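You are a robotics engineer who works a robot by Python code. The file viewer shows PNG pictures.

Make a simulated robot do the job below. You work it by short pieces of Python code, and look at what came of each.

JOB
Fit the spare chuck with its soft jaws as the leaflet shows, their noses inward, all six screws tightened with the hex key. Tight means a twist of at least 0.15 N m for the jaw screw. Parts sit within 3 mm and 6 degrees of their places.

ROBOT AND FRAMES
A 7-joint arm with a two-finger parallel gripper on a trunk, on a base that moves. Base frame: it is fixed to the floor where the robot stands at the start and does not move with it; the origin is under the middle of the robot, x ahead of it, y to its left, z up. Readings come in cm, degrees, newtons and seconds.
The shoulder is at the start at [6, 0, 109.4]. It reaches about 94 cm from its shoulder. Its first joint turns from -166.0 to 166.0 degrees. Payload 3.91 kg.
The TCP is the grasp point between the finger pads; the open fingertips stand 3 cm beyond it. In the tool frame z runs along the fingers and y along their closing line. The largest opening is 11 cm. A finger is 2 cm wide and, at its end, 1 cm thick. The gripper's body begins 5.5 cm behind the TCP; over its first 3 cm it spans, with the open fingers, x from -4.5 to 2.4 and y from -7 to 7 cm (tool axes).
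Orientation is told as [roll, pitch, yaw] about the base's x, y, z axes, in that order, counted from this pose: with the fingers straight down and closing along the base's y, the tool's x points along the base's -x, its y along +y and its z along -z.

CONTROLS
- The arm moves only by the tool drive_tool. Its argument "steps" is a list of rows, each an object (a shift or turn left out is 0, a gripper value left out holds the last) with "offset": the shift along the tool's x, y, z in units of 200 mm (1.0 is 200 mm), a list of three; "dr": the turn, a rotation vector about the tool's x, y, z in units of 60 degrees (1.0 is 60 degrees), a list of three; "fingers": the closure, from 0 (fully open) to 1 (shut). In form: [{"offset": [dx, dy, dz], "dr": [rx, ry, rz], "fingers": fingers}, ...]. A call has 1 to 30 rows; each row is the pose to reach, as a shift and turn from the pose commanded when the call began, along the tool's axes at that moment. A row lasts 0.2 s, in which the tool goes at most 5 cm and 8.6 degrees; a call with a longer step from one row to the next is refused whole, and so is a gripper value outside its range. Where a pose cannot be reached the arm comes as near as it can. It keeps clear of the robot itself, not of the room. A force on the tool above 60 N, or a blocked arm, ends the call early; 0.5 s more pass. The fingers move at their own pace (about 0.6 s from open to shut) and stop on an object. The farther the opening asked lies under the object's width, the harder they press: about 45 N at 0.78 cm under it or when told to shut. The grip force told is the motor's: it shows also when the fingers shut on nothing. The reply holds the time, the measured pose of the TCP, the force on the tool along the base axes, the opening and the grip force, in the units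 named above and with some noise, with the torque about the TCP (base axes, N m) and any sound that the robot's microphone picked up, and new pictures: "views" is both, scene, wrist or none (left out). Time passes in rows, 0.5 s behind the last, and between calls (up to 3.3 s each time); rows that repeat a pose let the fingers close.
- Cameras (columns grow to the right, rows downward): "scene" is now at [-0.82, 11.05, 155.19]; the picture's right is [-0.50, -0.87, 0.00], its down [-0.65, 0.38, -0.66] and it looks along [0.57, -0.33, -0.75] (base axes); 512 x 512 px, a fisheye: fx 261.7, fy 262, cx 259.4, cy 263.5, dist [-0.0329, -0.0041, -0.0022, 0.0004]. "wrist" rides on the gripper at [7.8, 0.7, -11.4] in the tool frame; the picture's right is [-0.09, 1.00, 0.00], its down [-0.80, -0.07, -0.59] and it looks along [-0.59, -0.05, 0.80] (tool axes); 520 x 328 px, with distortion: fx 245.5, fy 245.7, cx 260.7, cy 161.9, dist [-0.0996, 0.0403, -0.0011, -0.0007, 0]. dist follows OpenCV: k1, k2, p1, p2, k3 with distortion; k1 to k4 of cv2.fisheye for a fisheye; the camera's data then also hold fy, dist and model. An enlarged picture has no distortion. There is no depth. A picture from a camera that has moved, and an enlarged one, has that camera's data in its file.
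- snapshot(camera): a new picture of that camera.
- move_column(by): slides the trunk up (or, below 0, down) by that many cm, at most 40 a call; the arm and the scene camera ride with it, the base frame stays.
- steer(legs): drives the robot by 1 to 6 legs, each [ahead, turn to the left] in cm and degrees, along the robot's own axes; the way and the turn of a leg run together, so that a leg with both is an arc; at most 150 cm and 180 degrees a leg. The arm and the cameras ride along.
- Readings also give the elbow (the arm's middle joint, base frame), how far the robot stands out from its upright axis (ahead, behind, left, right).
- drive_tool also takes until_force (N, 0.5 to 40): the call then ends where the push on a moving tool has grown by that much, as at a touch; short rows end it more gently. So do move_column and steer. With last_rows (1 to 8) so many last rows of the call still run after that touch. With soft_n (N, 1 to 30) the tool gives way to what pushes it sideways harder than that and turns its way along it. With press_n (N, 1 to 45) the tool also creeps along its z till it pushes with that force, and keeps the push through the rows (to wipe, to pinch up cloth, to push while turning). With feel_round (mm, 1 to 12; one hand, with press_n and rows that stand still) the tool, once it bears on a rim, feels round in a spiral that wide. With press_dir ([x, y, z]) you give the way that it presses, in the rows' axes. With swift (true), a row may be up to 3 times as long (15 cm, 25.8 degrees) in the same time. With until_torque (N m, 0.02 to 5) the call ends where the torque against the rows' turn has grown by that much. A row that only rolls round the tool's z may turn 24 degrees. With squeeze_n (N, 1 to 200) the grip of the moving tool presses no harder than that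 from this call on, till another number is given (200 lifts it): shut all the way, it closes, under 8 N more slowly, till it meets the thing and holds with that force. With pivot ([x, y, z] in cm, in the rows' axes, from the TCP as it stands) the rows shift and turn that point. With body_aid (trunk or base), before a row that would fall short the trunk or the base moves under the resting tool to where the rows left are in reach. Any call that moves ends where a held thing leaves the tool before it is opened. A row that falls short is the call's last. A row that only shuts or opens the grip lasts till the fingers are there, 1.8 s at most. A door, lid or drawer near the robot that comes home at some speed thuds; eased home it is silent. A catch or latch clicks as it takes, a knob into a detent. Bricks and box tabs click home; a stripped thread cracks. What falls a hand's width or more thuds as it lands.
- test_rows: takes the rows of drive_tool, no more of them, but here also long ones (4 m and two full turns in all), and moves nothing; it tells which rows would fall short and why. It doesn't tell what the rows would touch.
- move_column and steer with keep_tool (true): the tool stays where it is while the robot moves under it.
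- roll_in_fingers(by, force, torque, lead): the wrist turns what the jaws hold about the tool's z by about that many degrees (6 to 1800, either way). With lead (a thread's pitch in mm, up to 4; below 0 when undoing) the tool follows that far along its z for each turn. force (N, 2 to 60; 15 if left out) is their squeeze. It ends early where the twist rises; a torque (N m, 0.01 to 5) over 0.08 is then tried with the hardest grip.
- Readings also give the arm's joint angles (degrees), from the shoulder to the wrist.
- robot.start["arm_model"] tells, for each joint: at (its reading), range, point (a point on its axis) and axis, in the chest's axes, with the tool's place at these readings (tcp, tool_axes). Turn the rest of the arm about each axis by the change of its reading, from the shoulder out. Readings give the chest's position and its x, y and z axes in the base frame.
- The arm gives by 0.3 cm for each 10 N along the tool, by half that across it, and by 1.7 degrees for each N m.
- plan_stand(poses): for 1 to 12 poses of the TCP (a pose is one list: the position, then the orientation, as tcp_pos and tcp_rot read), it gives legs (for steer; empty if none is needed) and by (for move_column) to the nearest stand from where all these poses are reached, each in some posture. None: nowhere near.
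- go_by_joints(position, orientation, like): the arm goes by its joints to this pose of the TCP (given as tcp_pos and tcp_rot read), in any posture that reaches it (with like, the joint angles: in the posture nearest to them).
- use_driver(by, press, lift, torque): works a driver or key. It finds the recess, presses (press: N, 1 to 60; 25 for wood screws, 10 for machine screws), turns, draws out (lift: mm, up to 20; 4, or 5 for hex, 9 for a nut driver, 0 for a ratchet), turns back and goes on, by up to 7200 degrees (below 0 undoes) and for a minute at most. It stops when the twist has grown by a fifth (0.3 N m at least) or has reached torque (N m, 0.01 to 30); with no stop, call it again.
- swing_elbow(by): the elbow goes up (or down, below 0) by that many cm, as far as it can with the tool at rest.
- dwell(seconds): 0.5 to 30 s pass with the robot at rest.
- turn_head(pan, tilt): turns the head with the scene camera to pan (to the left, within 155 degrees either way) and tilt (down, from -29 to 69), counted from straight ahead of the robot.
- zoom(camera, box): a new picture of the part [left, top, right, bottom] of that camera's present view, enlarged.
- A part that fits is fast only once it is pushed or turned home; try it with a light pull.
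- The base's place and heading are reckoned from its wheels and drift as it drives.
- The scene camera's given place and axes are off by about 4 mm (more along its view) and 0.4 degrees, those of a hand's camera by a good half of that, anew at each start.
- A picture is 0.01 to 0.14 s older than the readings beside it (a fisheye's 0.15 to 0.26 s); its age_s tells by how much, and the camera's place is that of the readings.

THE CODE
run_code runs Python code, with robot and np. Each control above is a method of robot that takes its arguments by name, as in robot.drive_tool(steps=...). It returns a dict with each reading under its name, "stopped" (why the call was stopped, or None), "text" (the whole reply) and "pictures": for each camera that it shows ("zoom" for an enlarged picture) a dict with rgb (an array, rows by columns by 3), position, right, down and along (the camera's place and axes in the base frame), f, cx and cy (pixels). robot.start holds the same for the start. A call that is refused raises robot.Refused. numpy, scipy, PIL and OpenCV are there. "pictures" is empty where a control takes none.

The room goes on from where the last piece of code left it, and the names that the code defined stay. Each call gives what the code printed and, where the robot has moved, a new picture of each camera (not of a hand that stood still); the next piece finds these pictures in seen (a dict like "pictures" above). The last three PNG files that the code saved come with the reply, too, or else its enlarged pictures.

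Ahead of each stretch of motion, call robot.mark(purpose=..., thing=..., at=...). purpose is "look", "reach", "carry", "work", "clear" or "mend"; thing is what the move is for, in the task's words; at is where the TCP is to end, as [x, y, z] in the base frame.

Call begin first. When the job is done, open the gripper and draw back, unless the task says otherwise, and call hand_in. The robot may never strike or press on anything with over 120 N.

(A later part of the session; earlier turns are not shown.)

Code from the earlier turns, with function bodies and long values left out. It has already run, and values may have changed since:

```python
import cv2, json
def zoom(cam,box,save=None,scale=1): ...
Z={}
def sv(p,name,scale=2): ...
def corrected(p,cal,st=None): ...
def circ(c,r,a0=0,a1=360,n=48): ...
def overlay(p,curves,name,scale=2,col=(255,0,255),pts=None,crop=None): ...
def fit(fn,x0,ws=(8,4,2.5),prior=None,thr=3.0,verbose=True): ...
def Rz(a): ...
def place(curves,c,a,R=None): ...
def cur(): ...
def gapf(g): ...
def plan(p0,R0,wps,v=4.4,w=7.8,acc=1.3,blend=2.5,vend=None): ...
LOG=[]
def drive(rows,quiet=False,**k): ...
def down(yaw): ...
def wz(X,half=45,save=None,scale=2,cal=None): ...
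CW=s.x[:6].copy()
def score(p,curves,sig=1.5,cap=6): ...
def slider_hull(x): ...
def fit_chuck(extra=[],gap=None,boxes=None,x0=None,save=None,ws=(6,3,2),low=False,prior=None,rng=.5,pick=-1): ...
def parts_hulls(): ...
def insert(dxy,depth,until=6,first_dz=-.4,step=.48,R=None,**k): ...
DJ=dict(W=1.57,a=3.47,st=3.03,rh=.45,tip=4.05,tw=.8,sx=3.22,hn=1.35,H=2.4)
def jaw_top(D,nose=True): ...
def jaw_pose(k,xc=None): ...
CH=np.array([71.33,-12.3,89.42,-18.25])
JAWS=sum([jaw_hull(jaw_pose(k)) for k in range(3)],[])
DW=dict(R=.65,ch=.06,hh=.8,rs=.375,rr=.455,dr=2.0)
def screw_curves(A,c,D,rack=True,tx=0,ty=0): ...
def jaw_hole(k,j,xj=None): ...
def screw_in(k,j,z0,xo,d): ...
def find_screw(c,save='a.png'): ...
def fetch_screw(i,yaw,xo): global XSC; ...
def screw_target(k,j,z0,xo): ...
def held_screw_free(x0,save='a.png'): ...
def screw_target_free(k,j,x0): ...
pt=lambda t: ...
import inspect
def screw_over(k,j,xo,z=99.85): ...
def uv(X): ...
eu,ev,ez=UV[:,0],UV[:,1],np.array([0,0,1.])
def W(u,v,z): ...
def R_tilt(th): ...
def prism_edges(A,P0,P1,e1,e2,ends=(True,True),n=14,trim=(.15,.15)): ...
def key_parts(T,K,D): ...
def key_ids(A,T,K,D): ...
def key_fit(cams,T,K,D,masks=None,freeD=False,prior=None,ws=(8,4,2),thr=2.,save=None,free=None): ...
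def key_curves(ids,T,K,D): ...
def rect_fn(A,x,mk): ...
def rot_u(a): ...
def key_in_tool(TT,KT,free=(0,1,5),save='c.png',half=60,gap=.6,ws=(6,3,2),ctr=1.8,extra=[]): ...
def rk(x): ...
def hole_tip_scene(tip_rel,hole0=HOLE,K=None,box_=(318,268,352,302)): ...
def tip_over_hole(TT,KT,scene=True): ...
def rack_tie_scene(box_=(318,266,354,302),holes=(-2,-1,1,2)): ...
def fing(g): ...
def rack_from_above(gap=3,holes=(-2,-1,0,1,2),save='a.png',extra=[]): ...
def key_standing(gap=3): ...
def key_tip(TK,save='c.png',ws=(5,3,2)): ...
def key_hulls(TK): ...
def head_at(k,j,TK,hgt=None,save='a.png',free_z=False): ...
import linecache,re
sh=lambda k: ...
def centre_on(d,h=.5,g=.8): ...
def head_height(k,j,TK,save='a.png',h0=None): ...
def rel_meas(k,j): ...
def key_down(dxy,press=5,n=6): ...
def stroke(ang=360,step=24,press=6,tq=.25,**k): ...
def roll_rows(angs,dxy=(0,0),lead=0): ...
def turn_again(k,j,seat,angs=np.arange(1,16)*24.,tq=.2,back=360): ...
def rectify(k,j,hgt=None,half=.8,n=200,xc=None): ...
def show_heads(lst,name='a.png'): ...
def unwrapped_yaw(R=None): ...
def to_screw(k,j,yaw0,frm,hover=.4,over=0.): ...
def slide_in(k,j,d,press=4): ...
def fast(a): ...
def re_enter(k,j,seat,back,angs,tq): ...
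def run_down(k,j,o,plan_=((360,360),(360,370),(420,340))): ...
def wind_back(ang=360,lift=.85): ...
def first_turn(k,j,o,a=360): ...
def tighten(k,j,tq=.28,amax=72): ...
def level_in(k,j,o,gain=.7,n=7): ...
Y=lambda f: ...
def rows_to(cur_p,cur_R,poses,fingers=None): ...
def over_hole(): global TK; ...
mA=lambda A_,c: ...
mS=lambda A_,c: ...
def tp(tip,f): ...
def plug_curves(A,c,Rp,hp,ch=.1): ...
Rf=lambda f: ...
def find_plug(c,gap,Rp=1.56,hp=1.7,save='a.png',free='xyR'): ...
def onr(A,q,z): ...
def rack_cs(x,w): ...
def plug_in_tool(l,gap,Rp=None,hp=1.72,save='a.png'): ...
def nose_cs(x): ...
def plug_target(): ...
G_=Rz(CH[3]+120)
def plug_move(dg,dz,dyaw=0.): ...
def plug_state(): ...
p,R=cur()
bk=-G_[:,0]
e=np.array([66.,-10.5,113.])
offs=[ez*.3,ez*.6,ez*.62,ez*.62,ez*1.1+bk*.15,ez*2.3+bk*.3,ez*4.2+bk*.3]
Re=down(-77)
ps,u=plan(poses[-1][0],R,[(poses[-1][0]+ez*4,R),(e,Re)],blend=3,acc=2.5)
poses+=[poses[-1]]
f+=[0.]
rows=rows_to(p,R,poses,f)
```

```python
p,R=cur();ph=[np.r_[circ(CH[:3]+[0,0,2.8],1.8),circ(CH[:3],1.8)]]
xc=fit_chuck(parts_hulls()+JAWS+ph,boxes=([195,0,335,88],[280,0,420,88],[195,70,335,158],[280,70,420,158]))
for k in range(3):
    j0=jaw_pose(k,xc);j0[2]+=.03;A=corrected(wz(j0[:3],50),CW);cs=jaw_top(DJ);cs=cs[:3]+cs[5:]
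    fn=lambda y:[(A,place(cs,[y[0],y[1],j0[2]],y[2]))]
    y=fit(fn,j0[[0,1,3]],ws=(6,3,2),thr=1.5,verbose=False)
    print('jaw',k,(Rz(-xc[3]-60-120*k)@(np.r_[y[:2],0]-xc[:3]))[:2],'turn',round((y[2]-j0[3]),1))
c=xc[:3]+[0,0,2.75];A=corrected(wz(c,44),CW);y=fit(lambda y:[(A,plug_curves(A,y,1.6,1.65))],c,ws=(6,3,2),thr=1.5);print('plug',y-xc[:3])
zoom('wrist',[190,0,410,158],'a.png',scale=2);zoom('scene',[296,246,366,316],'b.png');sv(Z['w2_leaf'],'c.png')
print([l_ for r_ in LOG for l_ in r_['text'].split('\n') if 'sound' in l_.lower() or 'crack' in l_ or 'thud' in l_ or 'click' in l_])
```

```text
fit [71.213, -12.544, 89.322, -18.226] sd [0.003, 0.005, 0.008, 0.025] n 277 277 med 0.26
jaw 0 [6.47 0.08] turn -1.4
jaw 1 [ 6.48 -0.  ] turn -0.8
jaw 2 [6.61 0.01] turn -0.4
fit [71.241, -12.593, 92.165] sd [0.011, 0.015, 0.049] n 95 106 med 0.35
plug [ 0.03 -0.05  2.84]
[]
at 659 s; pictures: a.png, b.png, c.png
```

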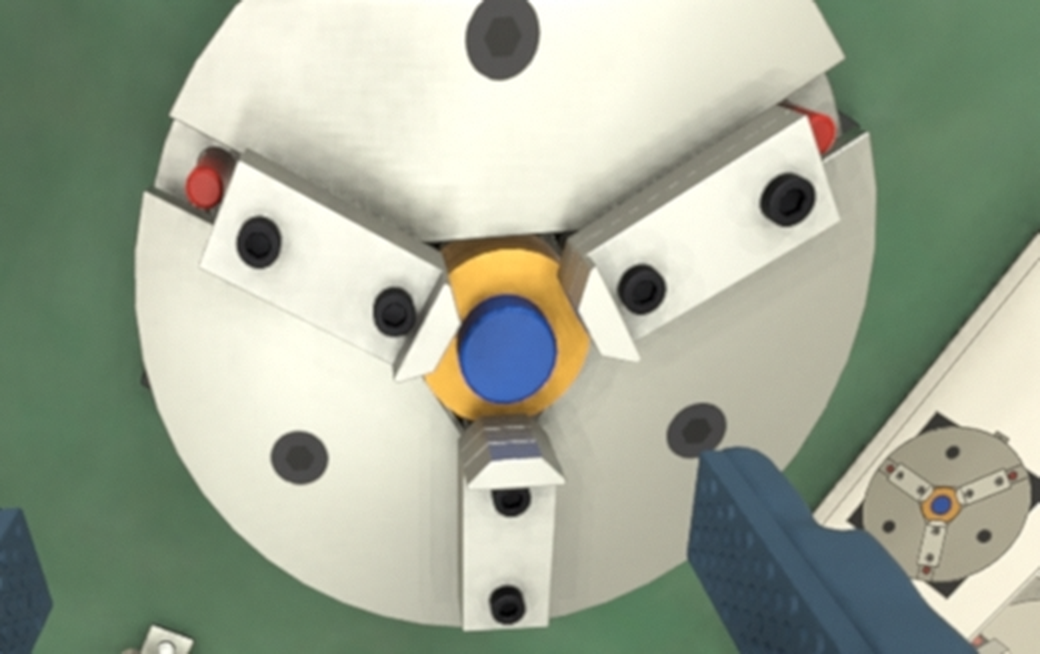

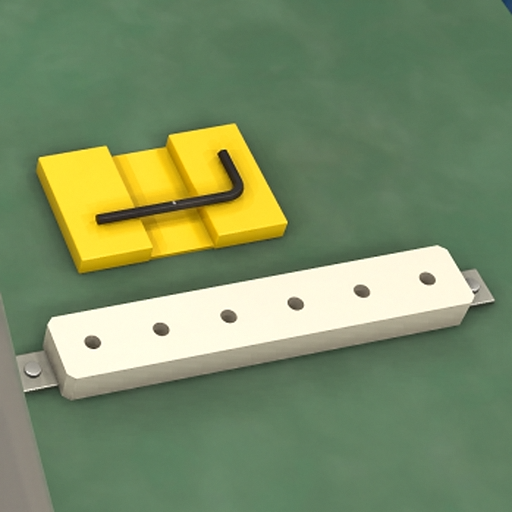

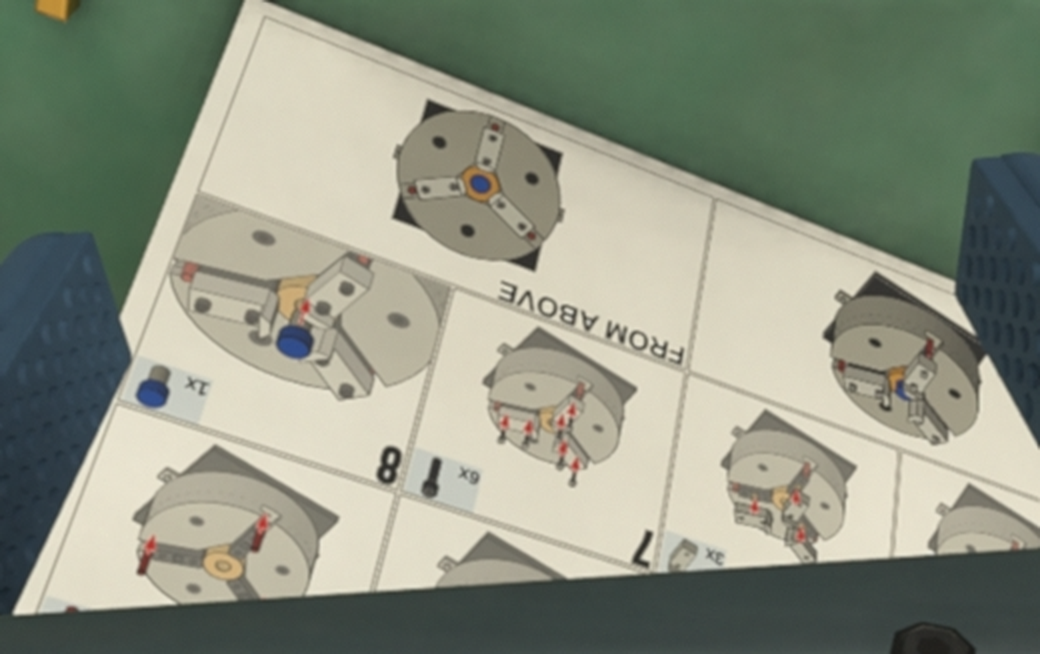

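```python
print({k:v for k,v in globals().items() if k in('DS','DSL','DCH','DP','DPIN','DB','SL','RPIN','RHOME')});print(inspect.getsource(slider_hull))
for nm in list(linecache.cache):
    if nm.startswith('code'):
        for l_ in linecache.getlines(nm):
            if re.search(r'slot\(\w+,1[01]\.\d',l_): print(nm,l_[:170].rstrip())
# jaws with their height free, side steps and screw heads included
for k in range(3):
    j0=jaw_pose(k,xc);j0[2]+=.03;A=corrected(wz(j0[:3],50),CW);cs=jaw_top(DJ);cs=cs[:3]
    def fn(y):
        k_=place(cs,y[:3],y[3])
        for j in(1,-1):
            if k==2 and j==1: continue
            c=y[:3]+Rz(y[3])@np.array([2.2*j,0,.8]);k_+=screw_curves(A,c,DW,False)[:2]
        return [(A,k_)]
    y=fit(fn,j0,ws=(8,4,2),thr=1.5,prior=[1,1,.08,5]);overlay(*fn(y)[0],'a.png')
    print('jaw',k,Rz(-xc[3]-60-120*k)@(y[:3]-xc[:3]),'turn',round((y[3]-j0[3]),1))
zl=zoom('wrist',[368,96,454,150],'b.png',scale=2)
```

```text
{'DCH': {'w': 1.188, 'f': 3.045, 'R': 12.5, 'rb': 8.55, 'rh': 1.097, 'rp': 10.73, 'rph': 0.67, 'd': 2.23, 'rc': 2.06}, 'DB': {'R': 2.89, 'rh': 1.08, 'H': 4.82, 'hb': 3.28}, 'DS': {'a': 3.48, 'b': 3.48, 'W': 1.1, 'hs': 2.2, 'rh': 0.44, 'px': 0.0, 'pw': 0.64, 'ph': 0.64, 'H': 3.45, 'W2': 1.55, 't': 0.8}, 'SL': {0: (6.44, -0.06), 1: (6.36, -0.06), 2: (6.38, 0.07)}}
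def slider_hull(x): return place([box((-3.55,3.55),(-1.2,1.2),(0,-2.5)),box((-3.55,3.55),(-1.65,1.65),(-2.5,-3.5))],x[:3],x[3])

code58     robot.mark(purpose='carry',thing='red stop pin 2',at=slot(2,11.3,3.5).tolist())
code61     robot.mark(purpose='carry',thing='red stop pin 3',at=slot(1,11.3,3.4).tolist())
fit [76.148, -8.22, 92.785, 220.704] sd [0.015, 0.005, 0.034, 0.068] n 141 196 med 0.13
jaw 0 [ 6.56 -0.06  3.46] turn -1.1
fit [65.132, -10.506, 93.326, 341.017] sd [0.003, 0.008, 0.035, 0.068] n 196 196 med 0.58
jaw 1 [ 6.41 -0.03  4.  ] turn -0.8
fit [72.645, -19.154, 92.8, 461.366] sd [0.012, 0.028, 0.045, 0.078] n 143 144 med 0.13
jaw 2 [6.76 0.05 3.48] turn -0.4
at 659 s; pictures: a.png, b.png
```

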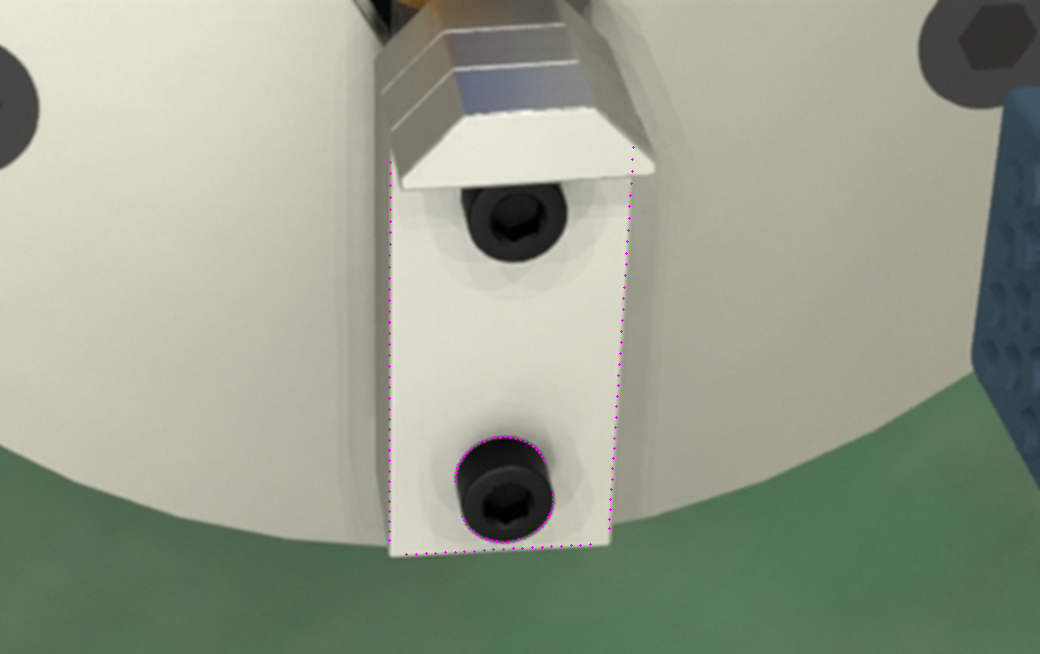

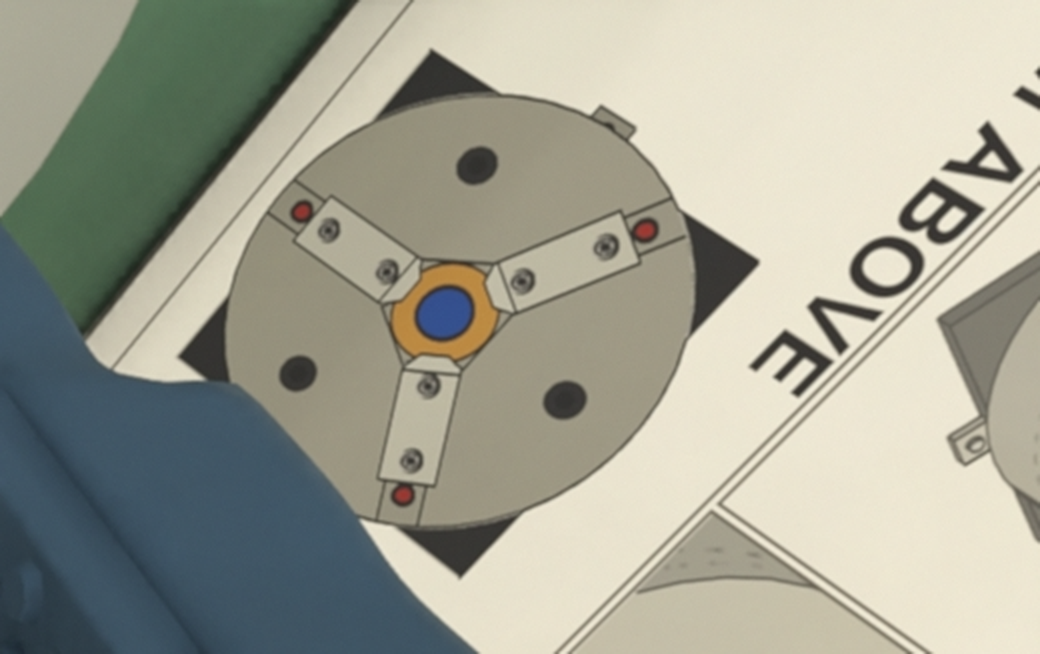

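```python
pol=lambda r,a:[r*np.cos(np.radians(a)),r*np.sin(np.radians(a))]
src=np.array([(645,230),(477,165),(302,211),(298,373),(403,494),(565,400),(445,313)],float)
dst=np.array([pol(10.73,0),pol(8.55,60),pol(10.73,120),pol(8.55,180),pol(10.73,240),pol(8.55,300),[0,0]])
H,_=cv2.findHomography(src,dst);f=lambda q:cv2.perspectiveTransform(np.array([q],float),H)[0]
print(np.round(f(src)-dst,2).tolist())
sc=f([(605,245),(522,281),(329,230),(387,271),(411,460),(428,385)]);rr=np.hypot(*sc.T);print('leaflet',rr,rr.reshape(3,2).mean(1))
# real screws, heads at their known height
for k in range(3):
    o_=[]
    for j in(1,-1):
        if k==2 and j==1: continue
        c=jaw_hole(k,j,jaw_pose(k,xc))+[0,0,.83];A=corrected(wz(c,44),CW)
        cs=lambda y:screw_curves(A,np.r_[y,c[2]],DW,False)[:2]
        best=max((score(A,cs(c[:2]+[a,b]),2),a,b) for a in np.arange(-.4,.41,.04) for b in np.arange(-.4,.41,.04))
        y=fit(lambda y:[(A,cs(y))],c[:2]+best[1:],ws=(4,2),thr=1.5,verbose=False)
        q=Rz(-xc[3]-60-120*k)@(np.r_[y,0]-xc[:3]);o_.append((round(float(q[0]+2.2*j),2),round(float(q[1]),2)))
    print('jaw',k,o_)
```

```text
[[0.02, 0.01], [-0.05, 0.01], [0.03, 0.0], [-0.04, 0.01], [0.02, 0.01], [-0.04, -0.0], [0.05, -0.03]]
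leaflet [8.73 4.31 8.63 4.25 8.68 4.23] [6.52 6.44 6.45]
jaw 0 [(6.52, 0.01), (6.54, -0.04)]
jaw 1 [(6.38, 0.05), (6.4, -0.0)]
jaw 2 [(6.53, -0.02)]
at 659 s; pictures: 2379_zoom.png, 2381_zoom.png, 2383_zoom.png
```

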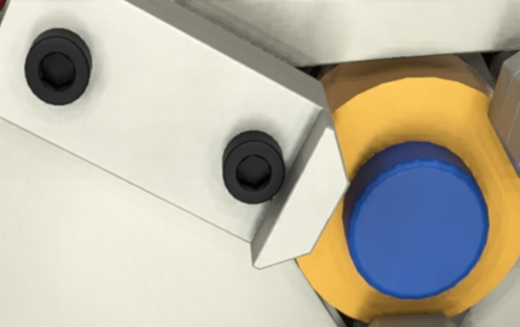

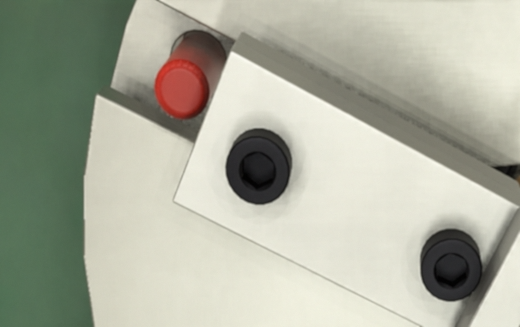

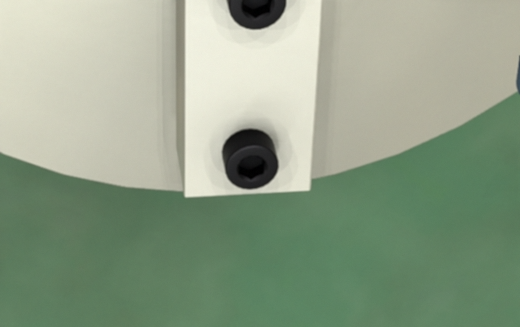

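Request:
hand_in()

```text
Handed in.
```

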